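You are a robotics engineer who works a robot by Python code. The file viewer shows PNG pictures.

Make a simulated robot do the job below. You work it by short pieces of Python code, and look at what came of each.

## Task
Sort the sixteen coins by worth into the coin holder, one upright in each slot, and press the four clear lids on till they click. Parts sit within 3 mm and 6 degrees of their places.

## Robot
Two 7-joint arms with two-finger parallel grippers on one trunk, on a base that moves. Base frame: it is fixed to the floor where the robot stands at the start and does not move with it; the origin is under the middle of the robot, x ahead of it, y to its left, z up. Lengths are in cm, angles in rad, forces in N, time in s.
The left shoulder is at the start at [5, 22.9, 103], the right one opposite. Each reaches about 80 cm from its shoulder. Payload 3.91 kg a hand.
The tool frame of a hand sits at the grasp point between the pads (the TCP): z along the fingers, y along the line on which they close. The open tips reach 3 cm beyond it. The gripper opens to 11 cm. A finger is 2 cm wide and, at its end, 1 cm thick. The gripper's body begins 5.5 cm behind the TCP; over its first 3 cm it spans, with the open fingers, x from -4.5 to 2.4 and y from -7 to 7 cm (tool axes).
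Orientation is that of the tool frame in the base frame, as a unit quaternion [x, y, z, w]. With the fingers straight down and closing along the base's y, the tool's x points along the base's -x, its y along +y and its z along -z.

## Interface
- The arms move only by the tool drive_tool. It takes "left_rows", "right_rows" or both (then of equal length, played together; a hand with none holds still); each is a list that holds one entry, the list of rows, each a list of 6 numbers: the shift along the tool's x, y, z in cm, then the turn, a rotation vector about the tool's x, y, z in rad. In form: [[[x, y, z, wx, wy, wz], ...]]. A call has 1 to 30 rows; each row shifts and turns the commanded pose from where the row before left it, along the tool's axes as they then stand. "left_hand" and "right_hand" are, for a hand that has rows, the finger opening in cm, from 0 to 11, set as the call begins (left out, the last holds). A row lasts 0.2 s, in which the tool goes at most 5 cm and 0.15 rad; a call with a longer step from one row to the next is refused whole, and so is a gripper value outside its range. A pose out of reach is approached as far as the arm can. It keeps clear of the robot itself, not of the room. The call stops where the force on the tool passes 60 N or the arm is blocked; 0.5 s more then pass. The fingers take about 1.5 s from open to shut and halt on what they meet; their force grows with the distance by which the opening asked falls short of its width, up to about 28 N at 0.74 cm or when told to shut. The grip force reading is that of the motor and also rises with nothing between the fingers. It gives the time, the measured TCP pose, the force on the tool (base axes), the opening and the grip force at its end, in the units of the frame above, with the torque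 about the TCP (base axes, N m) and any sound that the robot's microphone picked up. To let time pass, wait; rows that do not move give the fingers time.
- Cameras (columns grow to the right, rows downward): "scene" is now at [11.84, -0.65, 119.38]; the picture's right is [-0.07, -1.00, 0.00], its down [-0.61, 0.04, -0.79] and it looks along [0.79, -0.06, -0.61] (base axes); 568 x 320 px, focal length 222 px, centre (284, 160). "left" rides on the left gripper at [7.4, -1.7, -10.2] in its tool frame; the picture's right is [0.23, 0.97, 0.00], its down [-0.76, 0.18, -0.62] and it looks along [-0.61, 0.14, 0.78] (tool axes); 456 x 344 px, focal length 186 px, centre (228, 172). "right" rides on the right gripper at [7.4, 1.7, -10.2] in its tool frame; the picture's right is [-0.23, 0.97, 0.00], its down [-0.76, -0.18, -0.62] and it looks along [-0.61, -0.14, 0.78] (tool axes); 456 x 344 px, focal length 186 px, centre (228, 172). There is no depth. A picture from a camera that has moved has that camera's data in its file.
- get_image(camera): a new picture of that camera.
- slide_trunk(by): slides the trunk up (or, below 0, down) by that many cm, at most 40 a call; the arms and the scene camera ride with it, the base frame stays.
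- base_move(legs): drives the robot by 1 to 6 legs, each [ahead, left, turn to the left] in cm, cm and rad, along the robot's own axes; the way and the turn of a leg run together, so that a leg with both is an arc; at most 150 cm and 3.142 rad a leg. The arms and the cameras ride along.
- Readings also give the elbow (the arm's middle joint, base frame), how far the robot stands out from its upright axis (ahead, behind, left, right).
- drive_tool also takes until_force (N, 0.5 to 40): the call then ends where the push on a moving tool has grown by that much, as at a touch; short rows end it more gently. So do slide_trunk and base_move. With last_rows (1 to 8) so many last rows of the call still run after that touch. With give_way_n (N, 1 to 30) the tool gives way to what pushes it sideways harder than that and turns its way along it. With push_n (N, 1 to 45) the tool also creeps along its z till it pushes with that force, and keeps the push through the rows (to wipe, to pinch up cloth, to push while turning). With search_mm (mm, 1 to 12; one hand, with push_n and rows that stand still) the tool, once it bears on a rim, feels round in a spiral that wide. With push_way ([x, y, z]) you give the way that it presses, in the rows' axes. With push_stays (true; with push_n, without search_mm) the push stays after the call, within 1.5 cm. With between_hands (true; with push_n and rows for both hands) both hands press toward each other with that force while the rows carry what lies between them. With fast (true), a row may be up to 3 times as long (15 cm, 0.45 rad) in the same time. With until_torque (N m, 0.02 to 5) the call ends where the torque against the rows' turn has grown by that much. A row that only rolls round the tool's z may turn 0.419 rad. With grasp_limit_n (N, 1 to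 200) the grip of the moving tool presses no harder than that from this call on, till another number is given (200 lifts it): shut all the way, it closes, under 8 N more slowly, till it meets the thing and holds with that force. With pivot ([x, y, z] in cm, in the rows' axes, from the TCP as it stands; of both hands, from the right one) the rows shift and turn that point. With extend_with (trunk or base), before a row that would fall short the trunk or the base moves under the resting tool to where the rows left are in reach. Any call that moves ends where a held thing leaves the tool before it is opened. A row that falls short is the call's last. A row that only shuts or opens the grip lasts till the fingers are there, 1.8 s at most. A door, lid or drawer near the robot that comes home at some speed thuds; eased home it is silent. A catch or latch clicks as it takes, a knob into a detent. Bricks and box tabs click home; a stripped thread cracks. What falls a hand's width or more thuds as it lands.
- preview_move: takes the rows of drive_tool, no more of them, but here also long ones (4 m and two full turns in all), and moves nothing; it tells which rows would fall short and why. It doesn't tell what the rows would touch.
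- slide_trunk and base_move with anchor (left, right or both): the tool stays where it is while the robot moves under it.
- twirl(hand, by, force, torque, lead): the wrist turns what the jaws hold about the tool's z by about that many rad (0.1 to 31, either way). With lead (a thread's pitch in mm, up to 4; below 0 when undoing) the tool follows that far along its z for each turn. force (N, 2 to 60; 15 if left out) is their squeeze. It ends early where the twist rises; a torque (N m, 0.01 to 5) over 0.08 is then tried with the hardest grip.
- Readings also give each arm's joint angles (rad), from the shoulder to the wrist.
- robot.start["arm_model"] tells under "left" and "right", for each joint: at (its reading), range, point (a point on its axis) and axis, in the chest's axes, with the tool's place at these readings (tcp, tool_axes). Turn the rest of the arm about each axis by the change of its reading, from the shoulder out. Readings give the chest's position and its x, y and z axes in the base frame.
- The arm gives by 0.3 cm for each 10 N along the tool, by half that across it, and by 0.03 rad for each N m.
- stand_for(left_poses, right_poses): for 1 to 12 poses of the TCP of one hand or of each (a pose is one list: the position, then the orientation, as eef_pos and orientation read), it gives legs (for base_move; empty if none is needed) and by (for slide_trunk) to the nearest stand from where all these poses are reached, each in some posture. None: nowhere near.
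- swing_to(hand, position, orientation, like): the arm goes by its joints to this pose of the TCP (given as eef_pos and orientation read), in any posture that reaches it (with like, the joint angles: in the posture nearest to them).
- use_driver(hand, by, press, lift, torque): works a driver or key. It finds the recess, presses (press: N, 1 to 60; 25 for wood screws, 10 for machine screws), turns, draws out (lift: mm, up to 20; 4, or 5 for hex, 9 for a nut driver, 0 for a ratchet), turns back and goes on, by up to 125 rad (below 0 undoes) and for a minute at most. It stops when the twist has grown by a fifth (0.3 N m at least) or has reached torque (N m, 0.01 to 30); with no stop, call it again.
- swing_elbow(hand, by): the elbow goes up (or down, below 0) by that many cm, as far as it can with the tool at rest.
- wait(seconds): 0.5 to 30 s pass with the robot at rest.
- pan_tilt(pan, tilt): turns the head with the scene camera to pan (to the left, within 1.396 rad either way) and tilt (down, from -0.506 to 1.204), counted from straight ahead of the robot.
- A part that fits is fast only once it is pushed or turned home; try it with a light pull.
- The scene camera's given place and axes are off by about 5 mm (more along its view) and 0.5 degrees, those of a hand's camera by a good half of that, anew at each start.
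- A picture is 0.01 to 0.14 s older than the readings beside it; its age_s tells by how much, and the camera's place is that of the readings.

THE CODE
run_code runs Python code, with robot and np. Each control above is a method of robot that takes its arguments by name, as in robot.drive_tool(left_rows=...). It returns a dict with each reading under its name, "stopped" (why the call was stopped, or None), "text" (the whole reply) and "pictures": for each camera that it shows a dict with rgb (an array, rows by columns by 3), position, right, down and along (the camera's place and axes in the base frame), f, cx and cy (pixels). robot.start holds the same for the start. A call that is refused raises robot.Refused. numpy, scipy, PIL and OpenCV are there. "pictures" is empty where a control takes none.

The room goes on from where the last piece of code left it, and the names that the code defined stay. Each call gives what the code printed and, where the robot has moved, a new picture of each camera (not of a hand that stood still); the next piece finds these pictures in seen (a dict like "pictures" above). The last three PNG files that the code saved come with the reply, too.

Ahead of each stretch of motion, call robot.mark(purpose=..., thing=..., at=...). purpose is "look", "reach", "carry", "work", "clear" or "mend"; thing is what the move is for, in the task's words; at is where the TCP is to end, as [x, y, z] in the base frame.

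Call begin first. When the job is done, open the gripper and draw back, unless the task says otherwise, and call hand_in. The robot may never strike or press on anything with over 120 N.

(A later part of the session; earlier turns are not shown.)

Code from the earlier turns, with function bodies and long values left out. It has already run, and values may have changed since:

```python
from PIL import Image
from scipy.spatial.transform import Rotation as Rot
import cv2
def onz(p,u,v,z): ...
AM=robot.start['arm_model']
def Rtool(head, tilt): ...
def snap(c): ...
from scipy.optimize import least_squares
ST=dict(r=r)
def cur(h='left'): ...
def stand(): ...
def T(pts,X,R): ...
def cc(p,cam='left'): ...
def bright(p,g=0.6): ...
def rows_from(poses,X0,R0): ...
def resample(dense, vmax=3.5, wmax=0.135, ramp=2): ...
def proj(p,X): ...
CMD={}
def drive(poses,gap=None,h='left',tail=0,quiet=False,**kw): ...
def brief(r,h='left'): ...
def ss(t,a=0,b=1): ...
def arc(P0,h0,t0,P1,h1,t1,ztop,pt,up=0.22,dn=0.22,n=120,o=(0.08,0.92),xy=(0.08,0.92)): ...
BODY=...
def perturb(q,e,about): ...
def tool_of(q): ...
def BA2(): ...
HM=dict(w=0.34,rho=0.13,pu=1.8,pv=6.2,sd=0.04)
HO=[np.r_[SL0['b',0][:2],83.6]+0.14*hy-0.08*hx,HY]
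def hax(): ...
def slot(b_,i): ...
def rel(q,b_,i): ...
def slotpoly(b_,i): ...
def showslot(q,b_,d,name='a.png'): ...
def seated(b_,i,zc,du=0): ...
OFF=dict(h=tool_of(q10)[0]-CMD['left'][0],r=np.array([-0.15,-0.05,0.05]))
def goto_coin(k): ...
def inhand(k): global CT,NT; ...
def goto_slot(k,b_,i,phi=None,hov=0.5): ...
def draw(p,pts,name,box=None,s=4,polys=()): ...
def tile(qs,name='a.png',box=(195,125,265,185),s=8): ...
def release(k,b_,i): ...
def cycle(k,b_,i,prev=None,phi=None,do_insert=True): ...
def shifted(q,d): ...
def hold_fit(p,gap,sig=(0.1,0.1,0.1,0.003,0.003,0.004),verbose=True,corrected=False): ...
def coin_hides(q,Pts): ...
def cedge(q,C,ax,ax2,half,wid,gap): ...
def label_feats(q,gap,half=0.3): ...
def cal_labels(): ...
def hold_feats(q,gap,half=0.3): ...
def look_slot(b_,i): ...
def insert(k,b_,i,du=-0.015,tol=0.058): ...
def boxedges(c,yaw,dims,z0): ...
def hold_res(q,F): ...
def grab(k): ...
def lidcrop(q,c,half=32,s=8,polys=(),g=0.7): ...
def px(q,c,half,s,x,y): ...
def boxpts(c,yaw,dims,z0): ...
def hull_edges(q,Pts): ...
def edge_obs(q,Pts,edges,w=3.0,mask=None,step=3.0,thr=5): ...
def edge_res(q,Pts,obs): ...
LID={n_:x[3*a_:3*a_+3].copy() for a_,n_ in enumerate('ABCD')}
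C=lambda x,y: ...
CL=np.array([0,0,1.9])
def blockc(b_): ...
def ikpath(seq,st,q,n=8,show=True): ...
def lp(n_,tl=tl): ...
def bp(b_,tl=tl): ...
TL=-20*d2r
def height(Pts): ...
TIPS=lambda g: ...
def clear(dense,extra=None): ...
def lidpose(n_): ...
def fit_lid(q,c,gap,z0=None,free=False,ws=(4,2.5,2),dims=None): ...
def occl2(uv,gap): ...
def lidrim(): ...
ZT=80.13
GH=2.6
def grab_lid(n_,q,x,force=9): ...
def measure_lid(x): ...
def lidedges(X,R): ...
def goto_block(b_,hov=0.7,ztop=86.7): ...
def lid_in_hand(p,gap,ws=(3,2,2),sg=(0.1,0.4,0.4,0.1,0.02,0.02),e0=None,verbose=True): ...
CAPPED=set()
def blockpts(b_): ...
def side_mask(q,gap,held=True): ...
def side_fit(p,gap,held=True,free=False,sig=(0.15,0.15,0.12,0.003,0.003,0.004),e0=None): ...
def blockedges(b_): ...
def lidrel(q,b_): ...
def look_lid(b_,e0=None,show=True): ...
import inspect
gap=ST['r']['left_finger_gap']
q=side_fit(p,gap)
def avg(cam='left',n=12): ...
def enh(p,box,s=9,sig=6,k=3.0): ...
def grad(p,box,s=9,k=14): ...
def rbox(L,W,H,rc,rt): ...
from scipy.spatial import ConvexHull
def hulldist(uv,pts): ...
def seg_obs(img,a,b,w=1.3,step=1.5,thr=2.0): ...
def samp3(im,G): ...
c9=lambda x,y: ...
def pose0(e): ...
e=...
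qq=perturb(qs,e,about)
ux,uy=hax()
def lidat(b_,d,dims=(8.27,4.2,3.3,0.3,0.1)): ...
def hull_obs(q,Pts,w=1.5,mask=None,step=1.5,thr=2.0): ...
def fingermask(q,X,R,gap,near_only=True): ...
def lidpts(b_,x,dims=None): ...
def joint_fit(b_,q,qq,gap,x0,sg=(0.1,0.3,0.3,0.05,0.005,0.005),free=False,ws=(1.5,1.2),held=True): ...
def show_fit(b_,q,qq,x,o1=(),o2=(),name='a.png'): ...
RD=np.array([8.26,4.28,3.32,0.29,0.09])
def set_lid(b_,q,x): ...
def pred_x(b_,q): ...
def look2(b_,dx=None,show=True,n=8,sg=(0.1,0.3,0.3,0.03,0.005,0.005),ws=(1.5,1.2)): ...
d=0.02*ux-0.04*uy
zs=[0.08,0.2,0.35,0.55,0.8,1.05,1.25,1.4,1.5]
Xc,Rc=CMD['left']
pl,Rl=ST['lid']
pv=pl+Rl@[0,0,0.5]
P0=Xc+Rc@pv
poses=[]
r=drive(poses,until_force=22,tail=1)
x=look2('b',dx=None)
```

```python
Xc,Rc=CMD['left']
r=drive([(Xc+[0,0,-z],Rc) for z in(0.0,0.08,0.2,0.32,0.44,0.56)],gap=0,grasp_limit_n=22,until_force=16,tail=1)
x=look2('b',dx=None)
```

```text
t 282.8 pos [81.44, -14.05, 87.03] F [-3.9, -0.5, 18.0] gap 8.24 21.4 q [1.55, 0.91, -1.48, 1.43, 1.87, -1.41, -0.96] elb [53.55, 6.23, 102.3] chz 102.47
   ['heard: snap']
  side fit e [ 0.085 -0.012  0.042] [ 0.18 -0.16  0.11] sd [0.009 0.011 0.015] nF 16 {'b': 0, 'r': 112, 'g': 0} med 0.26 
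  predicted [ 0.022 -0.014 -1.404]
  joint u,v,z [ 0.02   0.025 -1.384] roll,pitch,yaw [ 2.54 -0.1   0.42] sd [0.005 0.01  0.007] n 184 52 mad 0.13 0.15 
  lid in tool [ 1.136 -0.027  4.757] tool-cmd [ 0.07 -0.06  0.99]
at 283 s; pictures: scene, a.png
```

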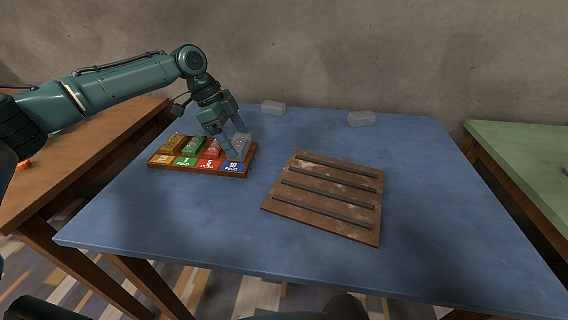

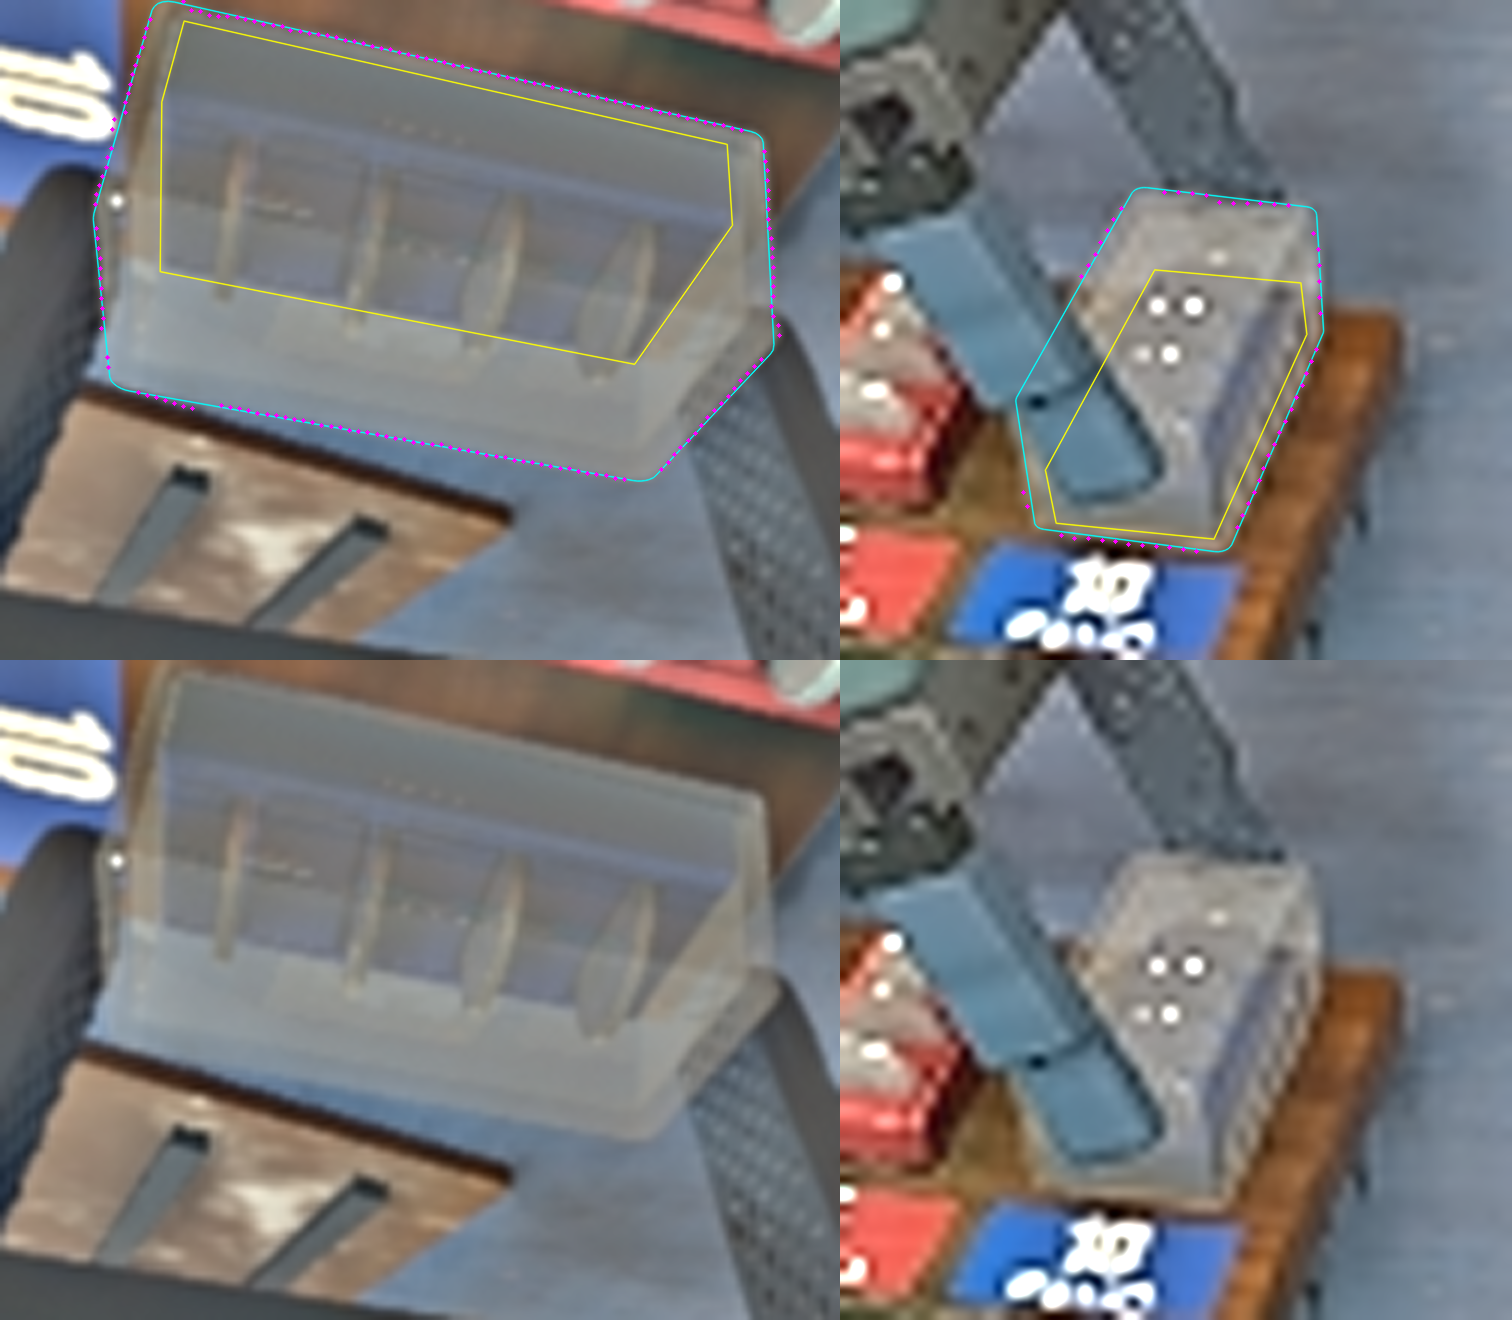

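```python
Xc,Rc=CMD['left']
robot.mark(purpose="work",thing="light pull on the blue block's lid",at=(Xc+[0,0,1.15]).tolist())
r=drive([(Xc+[0,0,z],Rc) for z in(0.3,0.7,1.0,1.17)],tail=2)
x=look2('b',dx=None)
```

```text
t 284.1 pos [81.46, -14.06, 87.04] F [-1.2, -2.1, -3.1] gap 8.24 21.0 q [1.55, 0.92, -1.48, 1.44, 1.87, -1.41, -0.96] elb [53.55, 6.23, 102.3] chz 102.51
  side fit e [ 0.12  -0.004  0.029] [ 0.18 -0.14  0.02] sd [0.009 0.011 0.015] nF 15 {'b': 0, 'r': 114, 'g': 0} med 0.24 
  predicted [ 0.021  0.021 -1.382]
  joint u,v,z [ 0.022  0.046 -1.371] roll,pitch,yaw [ 2.85 -0.03  0.21] sd [0.005 0.01  0.007] n 183 51 mad 0.11 0.11 
  lid in tool [ 1.155 -0.026  4.737] tool-cmd [ 0.07 -0.07 -0.18]
at 284 s; pictures: scene, a.png
```

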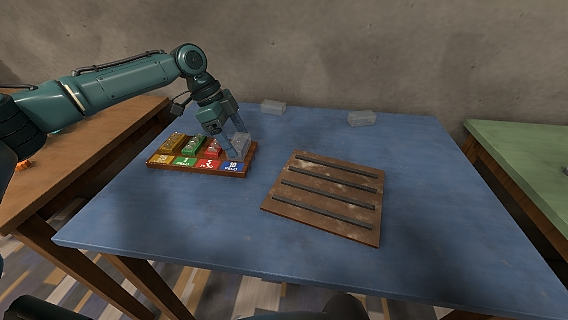

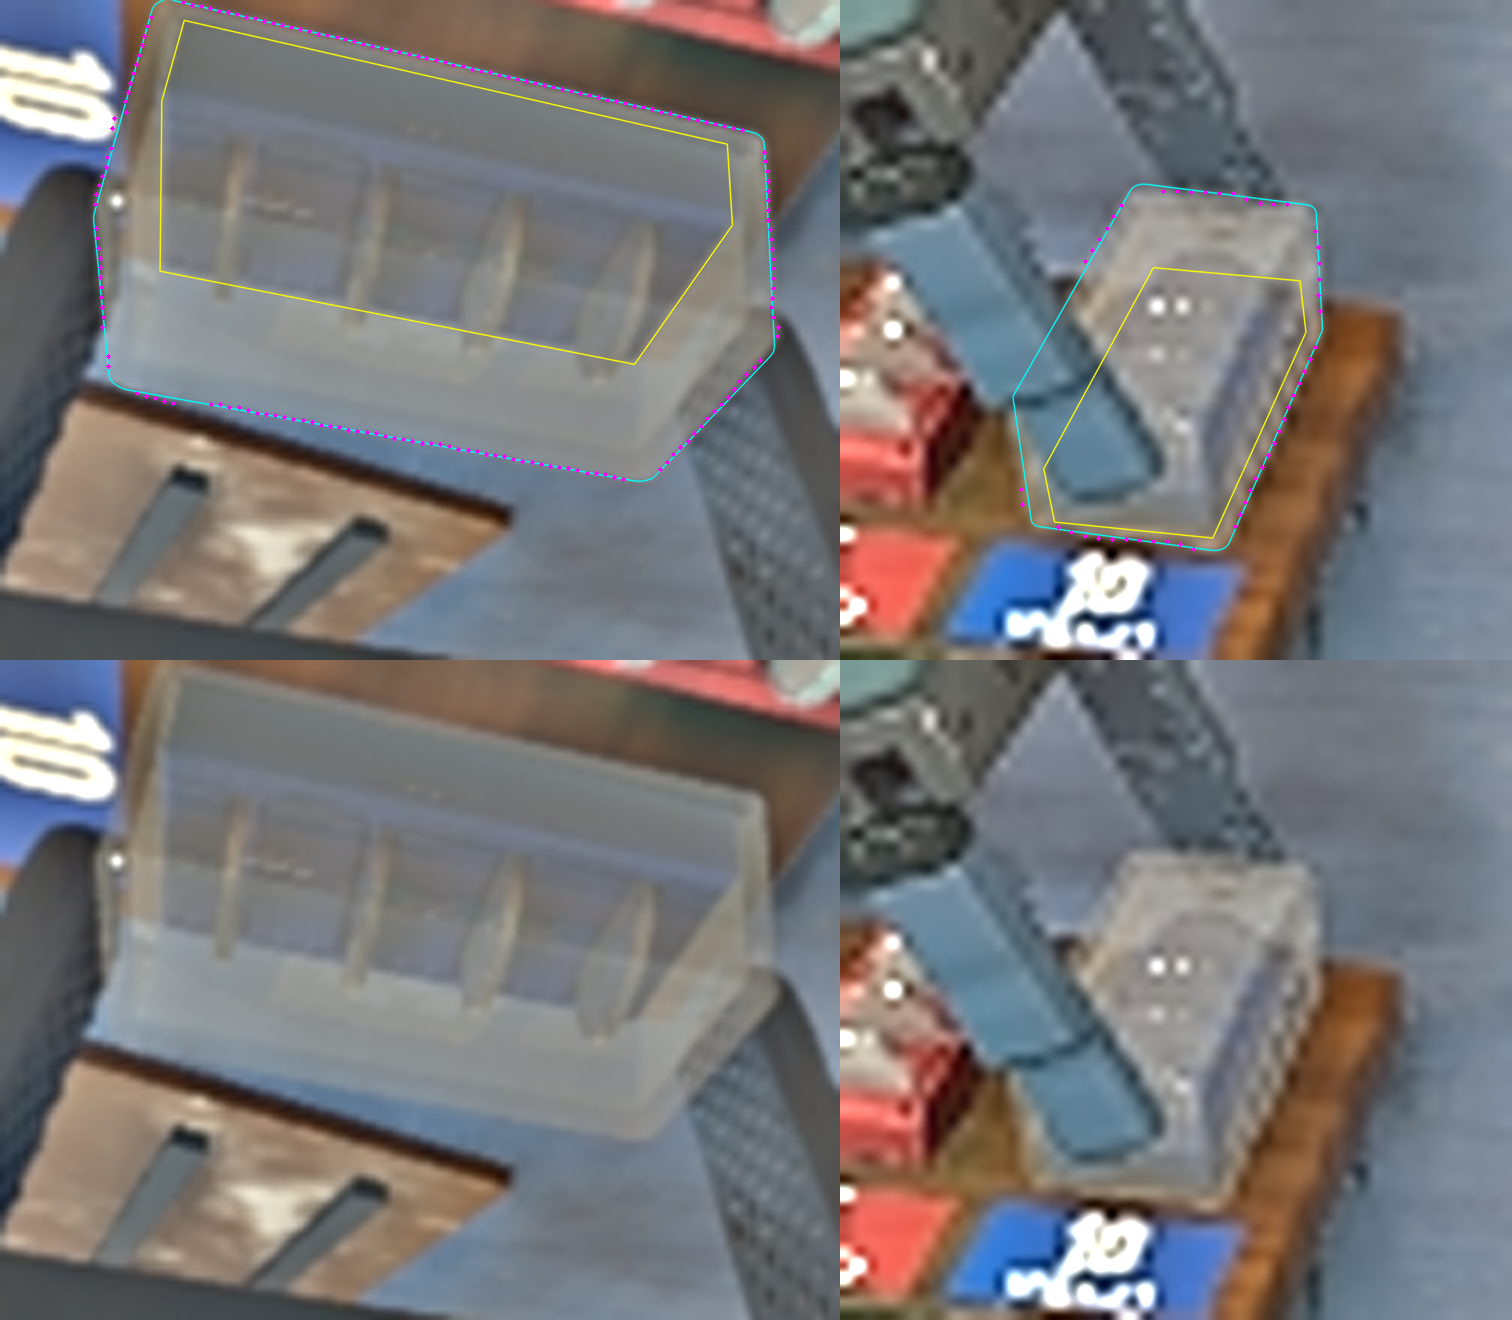

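```python
CAPPED.add('b')
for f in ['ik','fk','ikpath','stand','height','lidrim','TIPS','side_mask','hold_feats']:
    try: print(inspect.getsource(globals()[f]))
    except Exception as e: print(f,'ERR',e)
print(robot.start['text'][:1500])
qs=cc(snap('scene'),'scene')
for uv,z in (((113,255),76),((160,318),50),((460,312),70),((490,312),70)): print(uv,z,onz(qs,uv,z))
Image.fromarray(bright(qs,0.5)['rgb'][200:]).resize((1704,360),Image.BICUBIC).save('a.png')
```

```text
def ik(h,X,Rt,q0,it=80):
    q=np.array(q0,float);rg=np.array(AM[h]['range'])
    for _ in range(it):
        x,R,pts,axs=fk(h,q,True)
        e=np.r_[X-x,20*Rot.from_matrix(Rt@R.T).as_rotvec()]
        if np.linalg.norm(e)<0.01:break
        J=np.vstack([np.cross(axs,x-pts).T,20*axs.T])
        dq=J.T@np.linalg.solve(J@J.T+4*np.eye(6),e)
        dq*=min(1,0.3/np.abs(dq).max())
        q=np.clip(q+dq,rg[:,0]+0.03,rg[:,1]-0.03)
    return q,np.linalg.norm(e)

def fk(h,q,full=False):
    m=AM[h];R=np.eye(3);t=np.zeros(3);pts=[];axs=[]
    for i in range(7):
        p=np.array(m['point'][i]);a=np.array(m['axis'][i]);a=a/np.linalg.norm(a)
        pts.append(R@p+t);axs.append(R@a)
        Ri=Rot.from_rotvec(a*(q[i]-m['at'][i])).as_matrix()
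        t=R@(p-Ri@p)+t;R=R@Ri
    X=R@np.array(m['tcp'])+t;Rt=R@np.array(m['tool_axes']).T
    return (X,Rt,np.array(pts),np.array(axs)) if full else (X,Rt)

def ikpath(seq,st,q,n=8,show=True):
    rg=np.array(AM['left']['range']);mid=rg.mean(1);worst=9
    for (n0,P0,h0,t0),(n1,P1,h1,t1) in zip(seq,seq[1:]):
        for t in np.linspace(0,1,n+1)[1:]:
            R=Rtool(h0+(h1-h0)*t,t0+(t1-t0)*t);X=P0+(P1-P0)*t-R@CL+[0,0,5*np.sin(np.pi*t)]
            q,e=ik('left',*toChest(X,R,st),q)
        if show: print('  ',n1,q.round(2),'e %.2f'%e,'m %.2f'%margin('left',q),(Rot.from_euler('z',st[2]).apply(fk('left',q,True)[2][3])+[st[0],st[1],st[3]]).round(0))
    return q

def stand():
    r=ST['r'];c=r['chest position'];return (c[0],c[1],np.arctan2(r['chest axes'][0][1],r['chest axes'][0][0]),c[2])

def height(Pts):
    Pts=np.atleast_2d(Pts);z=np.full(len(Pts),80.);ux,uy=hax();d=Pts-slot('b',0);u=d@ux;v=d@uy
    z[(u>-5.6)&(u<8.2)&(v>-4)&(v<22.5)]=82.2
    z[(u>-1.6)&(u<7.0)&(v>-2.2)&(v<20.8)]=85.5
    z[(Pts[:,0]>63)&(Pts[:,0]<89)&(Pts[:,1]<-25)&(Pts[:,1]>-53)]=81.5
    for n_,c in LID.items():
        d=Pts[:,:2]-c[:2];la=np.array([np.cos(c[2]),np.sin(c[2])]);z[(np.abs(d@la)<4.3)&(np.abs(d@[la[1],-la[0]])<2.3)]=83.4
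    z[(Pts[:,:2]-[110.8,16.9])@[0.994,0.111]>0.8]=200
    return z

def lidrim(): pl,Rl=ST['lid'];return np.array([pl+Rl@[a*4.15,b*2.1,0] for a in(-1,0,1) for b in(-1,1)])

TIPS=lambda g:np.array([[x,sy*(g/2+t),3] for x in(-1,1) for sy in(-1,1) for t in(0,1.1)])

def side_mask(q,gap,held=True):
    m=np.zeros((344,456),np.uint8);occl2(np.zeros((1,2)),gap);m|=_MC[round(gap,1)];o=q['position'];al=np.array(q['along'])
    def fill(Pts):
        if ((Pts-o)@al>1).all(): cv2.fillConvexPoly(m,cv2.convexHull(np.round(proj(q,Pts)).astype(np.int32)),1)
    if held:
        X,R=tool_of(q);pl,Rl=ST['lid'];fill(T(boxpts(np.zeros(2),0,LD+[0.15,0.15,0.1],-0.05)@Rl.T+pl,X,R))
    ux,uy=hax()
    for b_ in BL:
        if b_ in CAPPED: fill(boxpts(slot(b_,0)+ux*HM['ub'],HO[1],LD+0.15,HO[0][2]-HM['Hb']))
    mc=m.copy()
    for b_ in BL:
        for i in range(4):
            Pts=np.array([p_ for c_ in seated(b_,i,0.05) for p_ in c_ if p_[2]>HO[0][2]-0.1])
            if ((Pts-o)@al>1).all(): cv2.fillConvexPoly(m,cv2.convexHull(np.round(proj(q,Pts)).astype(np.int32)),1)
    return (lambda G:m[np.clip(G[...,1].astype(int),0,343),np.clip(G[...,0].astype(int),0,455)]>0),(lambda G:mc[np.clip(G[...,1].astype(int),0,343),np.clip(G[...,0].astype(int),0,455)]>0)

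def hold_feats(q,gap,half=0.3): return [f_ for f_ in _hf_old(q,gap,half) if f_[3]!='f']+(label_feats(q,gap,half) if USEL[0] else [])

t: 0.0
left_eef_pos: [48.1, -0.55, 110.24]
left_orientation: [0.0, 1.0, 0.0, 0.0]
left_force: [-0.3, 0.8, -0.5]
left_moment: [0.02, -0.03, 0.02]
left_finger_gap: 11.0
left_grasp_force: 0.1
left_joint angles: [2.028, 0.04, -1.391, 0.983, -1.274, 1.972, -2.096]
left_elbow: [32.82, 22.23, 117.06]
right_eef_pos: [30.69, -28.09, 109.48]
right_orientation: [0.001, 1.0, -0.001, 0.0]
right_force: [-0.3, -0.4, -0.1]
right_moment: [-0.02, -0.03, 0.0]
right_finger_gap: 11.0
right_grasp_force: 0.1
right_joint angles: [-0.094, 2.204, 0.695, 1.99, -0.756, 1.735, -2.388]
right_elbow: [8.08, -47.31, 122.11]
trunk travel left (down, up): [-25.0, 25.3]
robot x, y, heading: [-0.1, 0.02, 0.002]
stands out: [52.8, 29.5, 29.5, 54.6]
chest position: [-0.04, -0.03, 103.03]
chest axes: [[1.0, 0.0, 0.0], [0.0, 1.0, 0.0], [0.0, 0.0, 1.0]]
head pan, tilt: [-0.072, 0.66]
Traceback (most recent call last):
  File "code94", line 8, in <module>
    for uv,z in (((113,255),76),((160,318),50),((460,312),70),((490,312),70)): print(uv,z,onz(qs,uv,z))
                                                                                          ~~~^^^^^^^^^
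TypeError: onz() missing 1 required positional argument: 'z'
at 284 s; pictures: none, as the robot has not moved
```

```python
for uv,z in (((113,255),76),((160,318),50),((460,312),70),((490,312),70),((52,240),80.1),((568,300),80.1)): print(uv,z,onz(qs,*uv,z))
Image.fromarray(bright(qs,0.5)['rgb'][200:]).resize((1704,360),Image.BICUBIC).save('a.png')
print(np.array(AM['left']['range']).round(2))
HY=HO[1];q0=np.array(ST['r']['left_joint angles'])
def seqfor(order):
    seq=[]
    for n_,b_ in order:
        P,h=lidpose(n_);seq+= [('pick'+n_,P,h,TL),('put'+b_,blockc(b_)+[0,0,GH],HY+np.pi/2,TL)]
    return seq
for st in ((34,-43,-0.55,102.5),(33,-42,-0.5,102.5)):
    print(st);Xc,Rc=CMD['left'];s0=stand();Rz=Rot.from_euler('z',st[2]-s0[2]).as_matrix()
    P=Rz@(Xc+Rc@CL+[0,0,6]-[s0[0],s0[1],0])+[st[0],st[1],0];print(P)
    ikpath([('now',P,ST['ht'][0]+st[2]-s0[2],TL)]+seqfor([('D','r'),('C','g'),('B','y')]),st,q0)
```

```text
(113, 255) 76 [51.291 -0.447 76.   ]
(160, 318) 50 [48.095 -2.874 50.   ]
(460, 312) 70 [ 61.001 -66.727  70.   ]
(490, 312) 70 [ 62.468 -72.154  70.   ]
(52, 240) 80.1 [49.511  9.29  80.1  ]
(568, 300) 80.1 [ 62.614 -77.358  80.1  ]
[[-1.15  2.97]
 [-0.4   2.57]
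 [-2.57  2.57]
 [ 0.03  2.51]
 [-2.86  2.86]
 [-2.01  2.01]
 [-3.    3.  ]]
(34, -43, -0.55, 102.5)
[ 92.558 -49.397  91.44 ]
   pickD [ 1.62  0.49 -1.72  0.73  1.36 -1.42  1.29] e 0.01 m 0.59 [ 81. -30. 104.]
   putr [ 1.87  2.17 -1.63  1.91  1.79 -1.66 -1.12] e 0.00 m 0.35 [51.  5. 98.]
   pickC [ 1.7   1.33 -1.76  1.16  1.51 -1.2   0.34] e 0.00 m 0.81 [ 74.  -6. 103.]
   putg [ 1.89  2.21 -1.6   1.74  1.77 -1.75 -1.31] e 0.00 m 0.26 [50.  4. 97.]
   pickB [ 1.74  1.54 -1.76  0.98  1.47 -1.23  0.33] e 0.00 m 0.78 [ 69.  -1. 103.]
   puty [ 1.9   2.22 -1.56  1.54  1.72 -1.83 -1.51] e 0.00 m 0.18 [50.  4. 97.]
(33, -42, -0.5, 102.5)
[ 91.805 -45.462  91.44 ]
   pickD [ 1.59  0.23 -1.71  0.34  1.4  -1.38  1.1 ] e 0.01 m 0.30 [ 78. -34. 103.]
   putr [ 1.85  2.05 -1.66  1.89  1.81 -1.6  -1.08] e 0.00 m 0.41 [51.  6. 99.]
   pickC [ 1.68  1.19 -1.74  1.06  1.53 -1.19  0.32] e 0.00 m 0.81 [ 74.  -6. 104.]
   putg [ 1.87  2.1  -1.64  1.74  1.79 -1.69 -1.27] e 0.00 m 0.32 [50.  6. 98.]
   pickB [ 1.7   1.41 -1.74  0.92  1.5  -1.21  0.34] e 0.00 m 0.79 [ 69.  -1. 103.]
   puty [ 1.89  2.12 -1.61  1.55  1.76 -1.77 -1.46] e 0.00 m 0.23 [50.  6. 98.]
at 284 s; pictures: a.png
```

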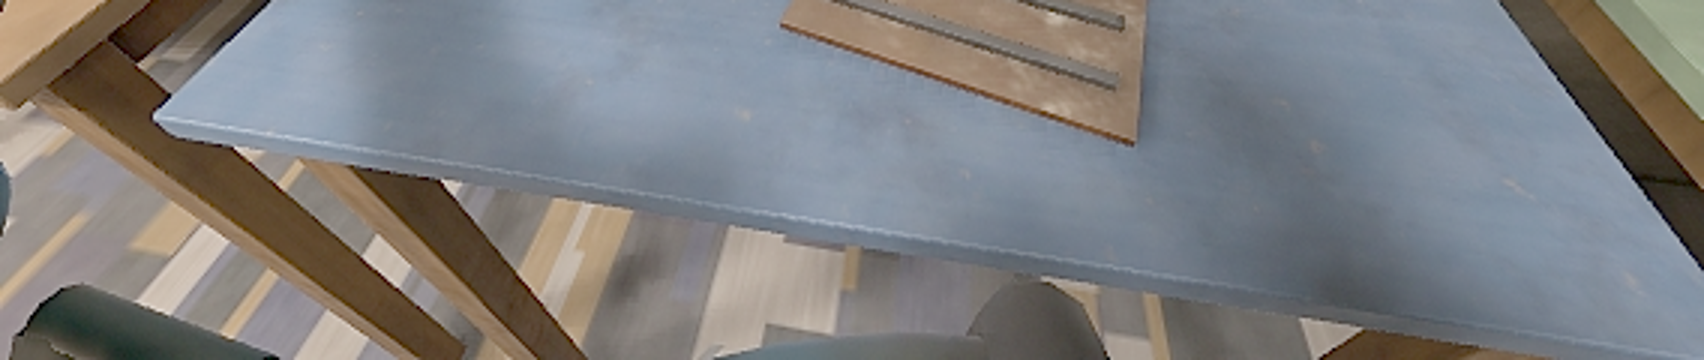

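```python
Xc,Rc=CMD['left'];h0=ST['ht'][0];t0=TL-np.radians(2.5)
print(np.degrees(Rot.from_matrix(Rc.T@Rtool(h0,t0)).magnitude()))
P0=Xc+Rc@CL
dense=[]
for t in np.linspace(0,1,60):
    R=Rtool(h0+0.45*ss(t,0.5,1.0),t0+(TL-t0)*ss(t,0.3,1));dense.append((P0+[0,0,6.0*t]-R@CL,R))
poses=resample(dense,vmax=2.0,wmax=0.13,ramp=2);print(len(poses))
robot.mark(purpose="clear",thing="clear lid on the blue block",at=poses[-1][0].tolist())
r=drive([(Xc-[0,0,0.1],Rc),(Xc-[0,0,0.1],Rc)]+poses,gap=10.6);ST['ht']=(h0+0.45,TL)
assert not r['stopped']
ST['rb']=r;ST['cmdb']=CMD['left'];ST['pb']=avg('scene',6)
```

```text
0.001794398447954843
8
t 286.9 pos [81.09, -14.03, 93.19] F [0.6, -0.4, -0.1] gap 10.64 0.1 q [1.69, 0.95, -1.48, 1.57, 1.77, -1.43, -0.38] elb [52.63, 7.17, 105.14] chz 102.65
at 287 s; pictures: scene, left
```

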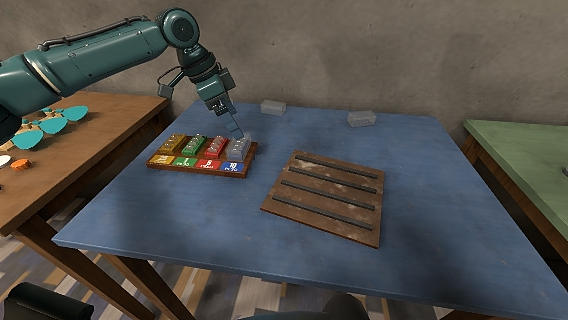

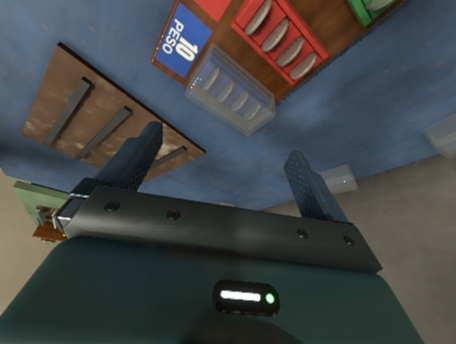

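```python
p=avg('left',10);s=avg('scene',10);gap=ST['r']['left_finger_gap']
q=side_fit(p,gap,held=False);q['f32']=p['f32'];qq=perturb(cc(s,'scene'),ST['es'],slot('b',0));qq['f32']=s['f32']
x,o1,o2=joint_fit('b',q,qq,gap,[0,0,-1.42,0,0,0],sg=(0.1,0.1,0.1,0.05,0.01,0.01))
show_fit('b',q,qq,x,o1,o2)
ST['sB']=s
```

```text
side fit e [0.047 0.192 0.032] [-0.04  0.03 -0.18] sd [0.03  0.021 0.019] nF 16 {'r': 59, 'g': 17, 'y': 0} med 0.38 
  joint u,v,z [ 0.039 -0.095 -1.436] roll,pitch,yaw [-3.68 -0.1  -0.19] sd [0.006 0.008 0.01 ] n 153 54 mad 0.11 0.16
at 287 s; pictures: a.png
```

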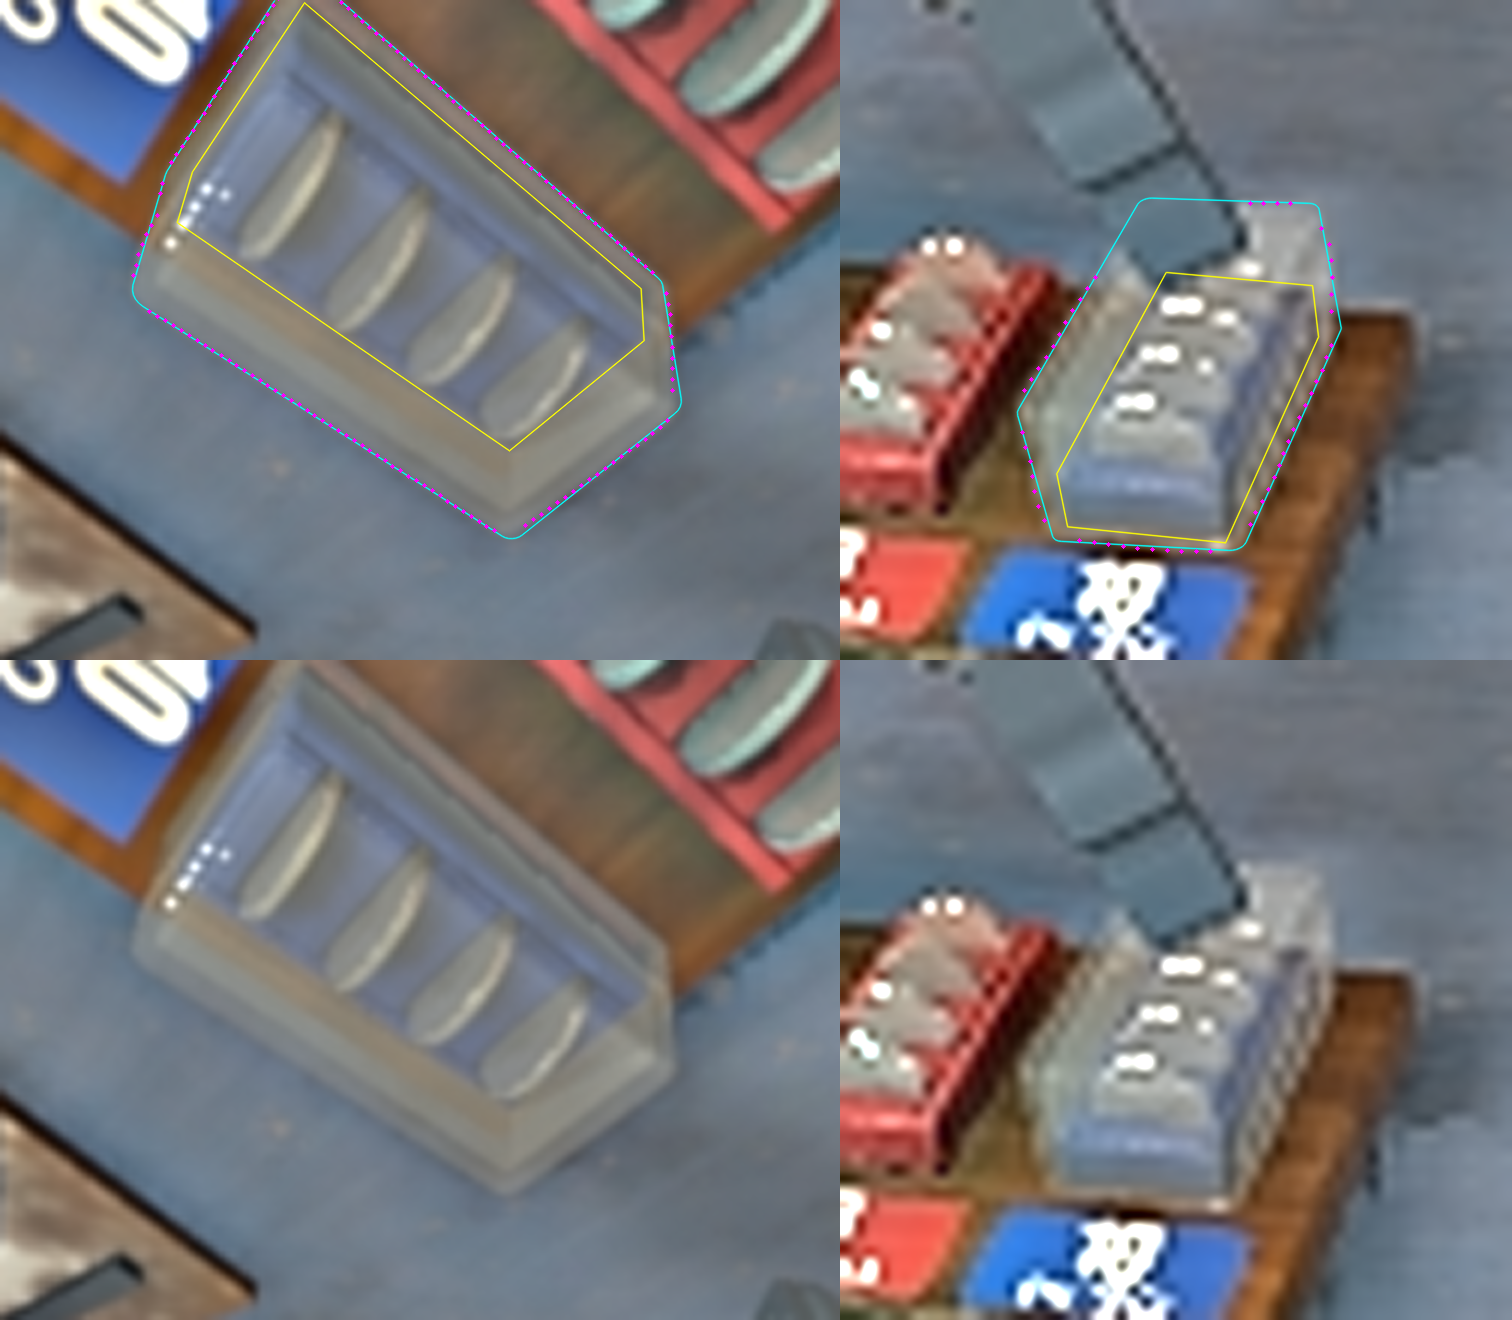

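```python
r0=ST['r'];b0=np.array(r0['robot x, y, heading']);b1=np.array([34,-43,-0.55]);th=b1[2]-b0[2]
dv=Rot.from_euler('z',-b0[2]).apply(np.r_[b1[:2]-b0[:2],0])[:2]
V=np.array([[np.sin(th)/th,-(1-np.cos(th))/th],[(1-np.cos(th))/th,np.sin(th)/th]]);leg=np.r_[np.linalg.solve(V,dv),th];print(leg)
robot.mark(purpose="reach",thing="clear lid at the right by the wall",at=[109.4,-46.8,84.5])
r=robot.base_move(legs=[leg.tolist()]);ST['r']=r;brief(r);print(r['stopped'],r['robot x, y, heading'])
r=robot.pan_tilt(pan=1.0,tilt=0.62);ST['r']=r;print(r['text'])
```

```text
[ 6.029 -1.583 -0.561]
t 288.9 pos [92.16, -49.04, 93.24] F [0.3, -0.4, -0.2] gap 10.64 0.0 q [1.69, 0.95, -1.48, 1.57, 1.77, -1.44, -0.38] elb [79.05, -16.14, 105.23] chz 102.6
None [33.85, -43.39, -0.552]
t: 290.4
left_eef_pos: [92.37, -49.08, 93.13]
left_orientation: [0.694, 0.699, -0.123, 0.124]
left_force: [0.1, -0.1, 0.4]
left_moment: [0.0, 0.03, 0.02]
left_finger_gap: 10.64
left_grasp_force: 0.1
left_joint angles: [1.691, 0.949, -1.478, 1.567, 1.772, -1.436, -0.379]
left_elbow: [79.05, -16.14, 105.23]
right_eef_pos: [45.05, -83.19, 109.59]
right_orientation: [0.272, 0.962, 0.0, 0.0]
right_force: [-0.1, 0.0, 0.1]
right_moment: [0.01, 0.01, -0.01]
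right_finger_gap: 11.0
right_grasp_force: 0.0
right_joint angles: [-0.077, 2.22, 0.677, 1.979, -0.744, 1.731, -2.403]
right_elbow: [16.01, -87.36, 122.24]
trunk travel left (down, up): [-24.6, 25.7]
robot x, y, heading: [33.86, -43.41, -0.552]
stands out: [59.3, 29.5, 53.3, 54.3]
chest position: [33.68, -43.2, 102.54]
chest axes: [[0.851, -0.5252, 0.0], [0.5252, 0.851, 0.0], [0.0, 0.0, 1.0]]
head pan, tilt: [1.0, 0.62]
at 290 s; pictures: scene, right, left
```

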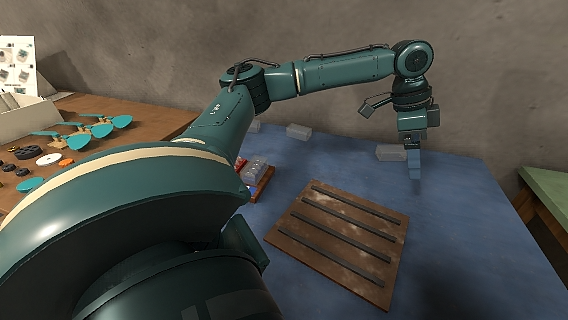

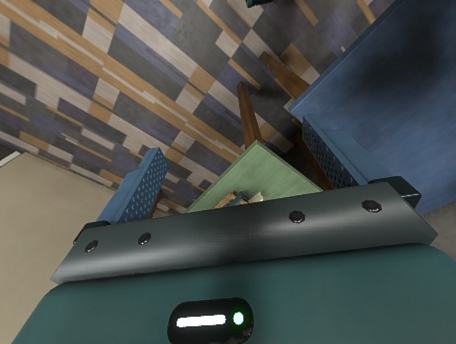

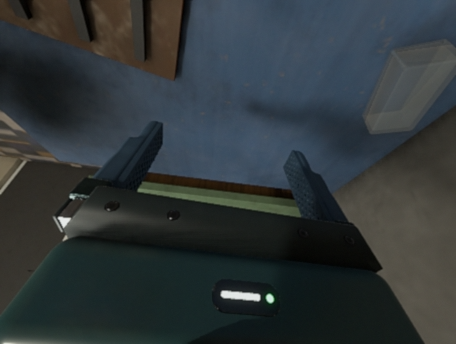

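```python
b1=np.array(ST['r']['robot x, y, heading']);Rz=Rot.from_euler('z',b1[2]-b0[2]).as_matrix();Xc,Rc=ST['cmdb']
Xn=Rz@(Xc-np.r_[b0[:2],0])+np.r_[b1[:2],0];Rn=Rz@Rc
print(Xn,cur()[0],np.degrees(Rot.from_matrix(cur()[1]@Rn.T).as_rotvec()))
CMD['left']=(Xn,Rn);ST['ht']=(ST['ht'][0]+b1[2]-b0[2],TL)
def lidworld(x,dims=None): return rbox(*(RD if dims is None else dims))@Rot.from_euler('z',x[2]).as_matrix().T+[x[0],x[1],x[3]]
def fit_table_lid(cams,c,z0=ZT,sz=0.08,ws=(3,2,1.3,1.2)):
    x=np.r_[c[:3],z0];x0=x.copy();sg=np.array([1,1,0.1,sz])
    for w in ws:
        ob=[hull_obs(q,lidworld(x),w,mask=mk) for q,mk in cams]
        def f(x):
            rs=np.concatenate([hulldist(proj(q,lidworld(x)),o)/0.3 for (q,mk),o in zip(cams,ob) if len(o)]);return np.r_[np.sign(rs)*np.sqrt(2*np.log1p(rs**2/2)),(x-x0)/sg]
        s_=least_squares(f,x,x_scale=sg);x=s_.x
    sd=np.sqrt(np.diag(np.linalg.inv(s_.jac.T@s_.jac)))
    print('  lid',x,'sd',sd.round(3),'n',[len(o) for o in ob],'mad',[np.median(np.abs(hulldist(proj(q,lidworld(x)),o))).round(2) for (q,mk),o in zip(cams,ob) if len(o)]);return x,ob
def crop_fit(c_,Pts,o=(),hw=(60,50),s_=6):
    m=proj(c_,Pts.mean(0)).round().astype(int);H,W=c_['rgb'].shape[:2];m=np.clip(m,hw,[W-hw[0],H-hw[1]]);bx=(m[0]-hw[0],m[1]-hw[1],m[0]+hw[0],m[1]+hw[1])
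    im=enh(c_,bx,s_,8,1.6).copy();uv=proj(c_,Pts);uv=uv[ConvexHull(uv).vertices];cv2.polylines(im,[np.round((uv-bx[:2])*s_*16-8).astype(np.int32)],True,(0,255,255),1,cv2.LINE_AA,4)
    for u in o: cv2.circle(im,(int((u[0]-bx[0])*s_),int((u[1]-bx[1])*s_)),2,(255,0,255),-1)
    return im
def ccf(p,cam='left'): q=cc(p,cam);q['f32']=p['f32'];return q
s=ccf(avg('scene',10),'scene');p=ccf(avg('left',10));sB=ccf(ST['sB'],'scene');ims=[]
for n_ in 'CD':
    print(n_,LID[n_])
    x,ob=fit_table_lid([(sB,None)],LID[n_],sz=0.001,ws=(2,1.3,1.2));ims.append(crop_fit(sB,lidworld(x),ob[0],(25,20),9))
    x,ob=fit_table_lid([(s,None)],LID[n_],sz=0.001,ws=(2,1.3,1.2));ims.append(crop_fit(s,lidworld(x),ob[0],(25,20),9))
x,ob=fit_table_lid([(p,None)],LID['D']);ims.append(crop_fit(p,lidworld(x),ob[0],(75,60),3));xD=x
ims.append(crop_fit(s,lidpts('b',[0,0,-1.42,0,0,0]),(),(25,20),9))
Image.fromarray(np.vstack([np.hstack(ims[:3]),np.hstack(ims[3:])])).save('a.png')
```

```text
[ 92.001 -49.588  93.226] [ 92.37 -49.08  93.13] [-0.11  -0.01   0.282]
C [109.391 -15.52    1.502]
  lid [108.6   -15.884   1.5    80.13 ] sd [0.057 0.054 0.026 0.001] n [30] mad [np.float64(0.21)]
  lid [108.652 -15.831   1.484  80.13 ] sd [0.05  0.052 0.022 0.001] n [32] mad [np.float64(0.2)]
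D [109.991 -46.511   2.038]
  lid [109.049 -46.234   2.045  80.13 ] sd [0.051 0.043 0.018 0.001] n [36] mad [np.float64(0.19)]
  lid [109.161 -46.37    2.04   80.13 ] sd [0.037 0.03  0.015 0.001] n [42] mad [np.float64(0.09)]
  lid [109.92  -46.368   2.074  80.287] sd [0.024 0.009 0.002 0.029] n [103] mad [np.float64(0.22)]
at 290 s; pictures: a.png
```

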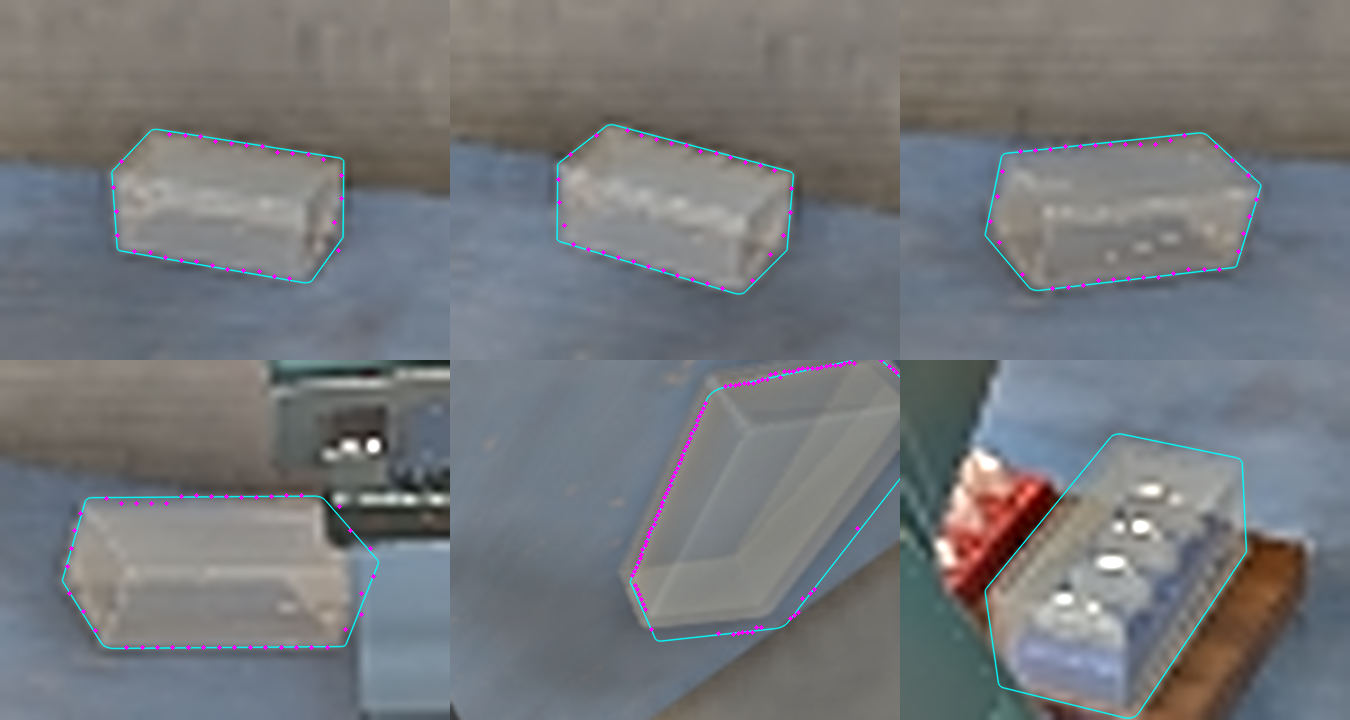

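```python
x,ob=fit_table_lid([(p,None)],[109.2,-46.4,2.04],ws=(2,1.3,1.2));Image.fromarray(crop_fit(p,lidworld(x),ob[0],(75,60),6)).save('a.png')
LID['D']=x[:3].copy();LID['C']=np.array([108.7,-15.85,1.49]);LID['B']=LID['B']+[-0.6,-0.3,0]
print(ST['cmdb'][0],ST['rb']['left_eef_pos'],tool_of(p)[0])
Rm=cur()[1];yaw=Rot.from_matrix(Rm@Rn.T).as_rotvec()[2]
CMD['left']=(np.array([92.29,-49.07,93.22]),Rot.from_euler('z',yaw).as_matrix()@Rn);ST['ht']=(ST['ht'][0]+yaw,TL)
GH=2.1
def reach_lid(n_,hov=4.0,ztop=None,go=True,gap=10.6,up=0.2,o=(0.05,0.9),xy=(0.05,0.9)):
    Xc,Rc=CMD['left'];h0,t0=ST['ht'];P0=Xc+Rc@CL;P1,h1=lidpose(n_);P1=P1+[0,0,hov]-OFF['l']
    dense=arc(P0,h0,t0,P1,h1,TL,ztop or max(P0[2],P1[2]),CL,up=up,dn=0.3,o=o,xy=xy)
    poses=resample(dense,vmax=3.6,wmax=0.14,ramp=2);c=clear(dense,TIPS(gap));print('  clear',c,len(poses))
    wall=min((0.8-((T(np.vstack([BODY,TIPS(gap)]),X,R)[:,:2]-[110.8,16.9])@[0.994,0.111])).min() for X,R in dense);print('  wall',wall)
    pv=robot.preview_move(left_rows=[rows_from(poses,*CMD['left'])[:30]])['text'];print('  ',pv[:300])
    if go:
        assert c[0]>0.8 and pv.startswith('every row')
        robot.mark(purpose="reach",thing="clear lid",at=(poses[-1][0]-[0,0,hov]).tolist())
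        r=drive(poses,gap=gap,tail=1);ST['ht']=(h1,TL);assert not r['stopped']
    return poses
poses=reach_lid('D',go=False)
print(BODY.shape,BODY.min(0),BODY.max(0))
```

```text
lid [109.276 -46.365   2.042  80.142] sd [0.018 0.007 0.002 0.016] n [132] mad [np.float64(0.05)]
[ 81.145 -14.103  93.226] [81.09, -14.03, 93.19] [ 92.168 -48.984  93.181]
  clear (4.82, 119, 120) 17
  wall 5.6965692956005105
   every row is in reach
(37, 3) [ -4.5  -7.  -19. ] [10.   7.  -5.5]
at 290 s; pictures: scene, a.png
```

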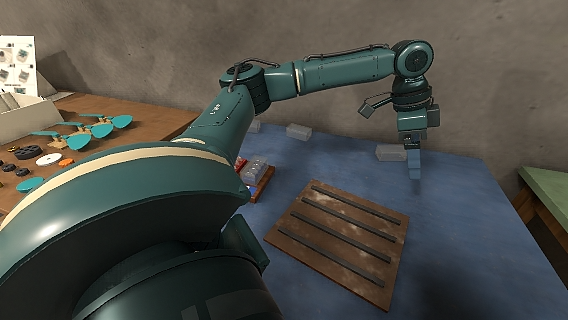

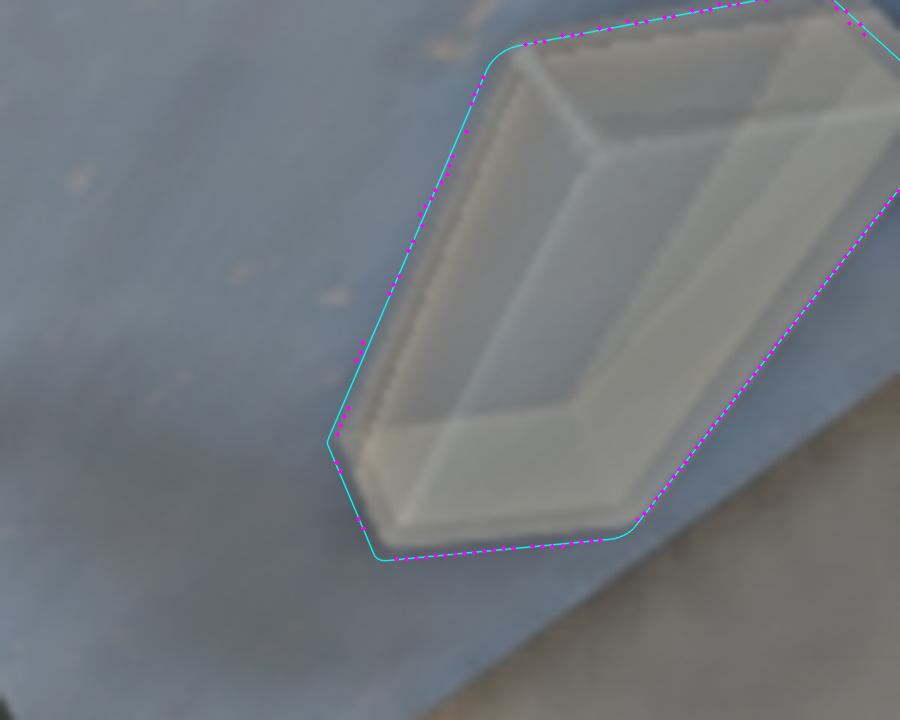

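```python
poses=reach_lid('D')
def look_table_lid(n_,z0=ZT):
    p=ccf(avg('left',8));gap=ST['r']['left_finger_gap'];mk=lambda G:occl2(G,gap)
    x,ob=fit_table_lid([(p,mk)],LID[n_],z0=z0,sz=0.15,ws=(3,2,1.3,1.2));Image.fromarray(crop_fit(p,lidworld(x),ob[0],(75,60),7)).save('a.png')
    X,R=tool_of(p);print('  to go',np.r_[x[:2],x[3]+GH]-(X+R@CL),'tool-cmd',X-CMD['left'][0]);return p,x
p,x=look_table_lid('D')
```

```text
clear (4.82, 119, 120) 17
  wall 5.6965692956005105
   every row is in reach
t 294.4 pos [108.76, -46.5, 87.96] F [0.1, 0.3, 0.2] gap 10.64 0.1 q [1.67, 0.52, -1.68, 0.78, 1.34, -1.49, 1.28] elb [80.9, -29.4, 105.05] chz 102.49
  lid [109.177 -46.357   2.042  80.312] sd [0.016 0.007 0.002 0.015] n [107] mad [np.float64(0.08)]
  to go [-0.243 -0.1   -3.731] tool-cmd [-0.008  0.051 -0.058]
at 294 s; pictures: scene, left, a.png
```

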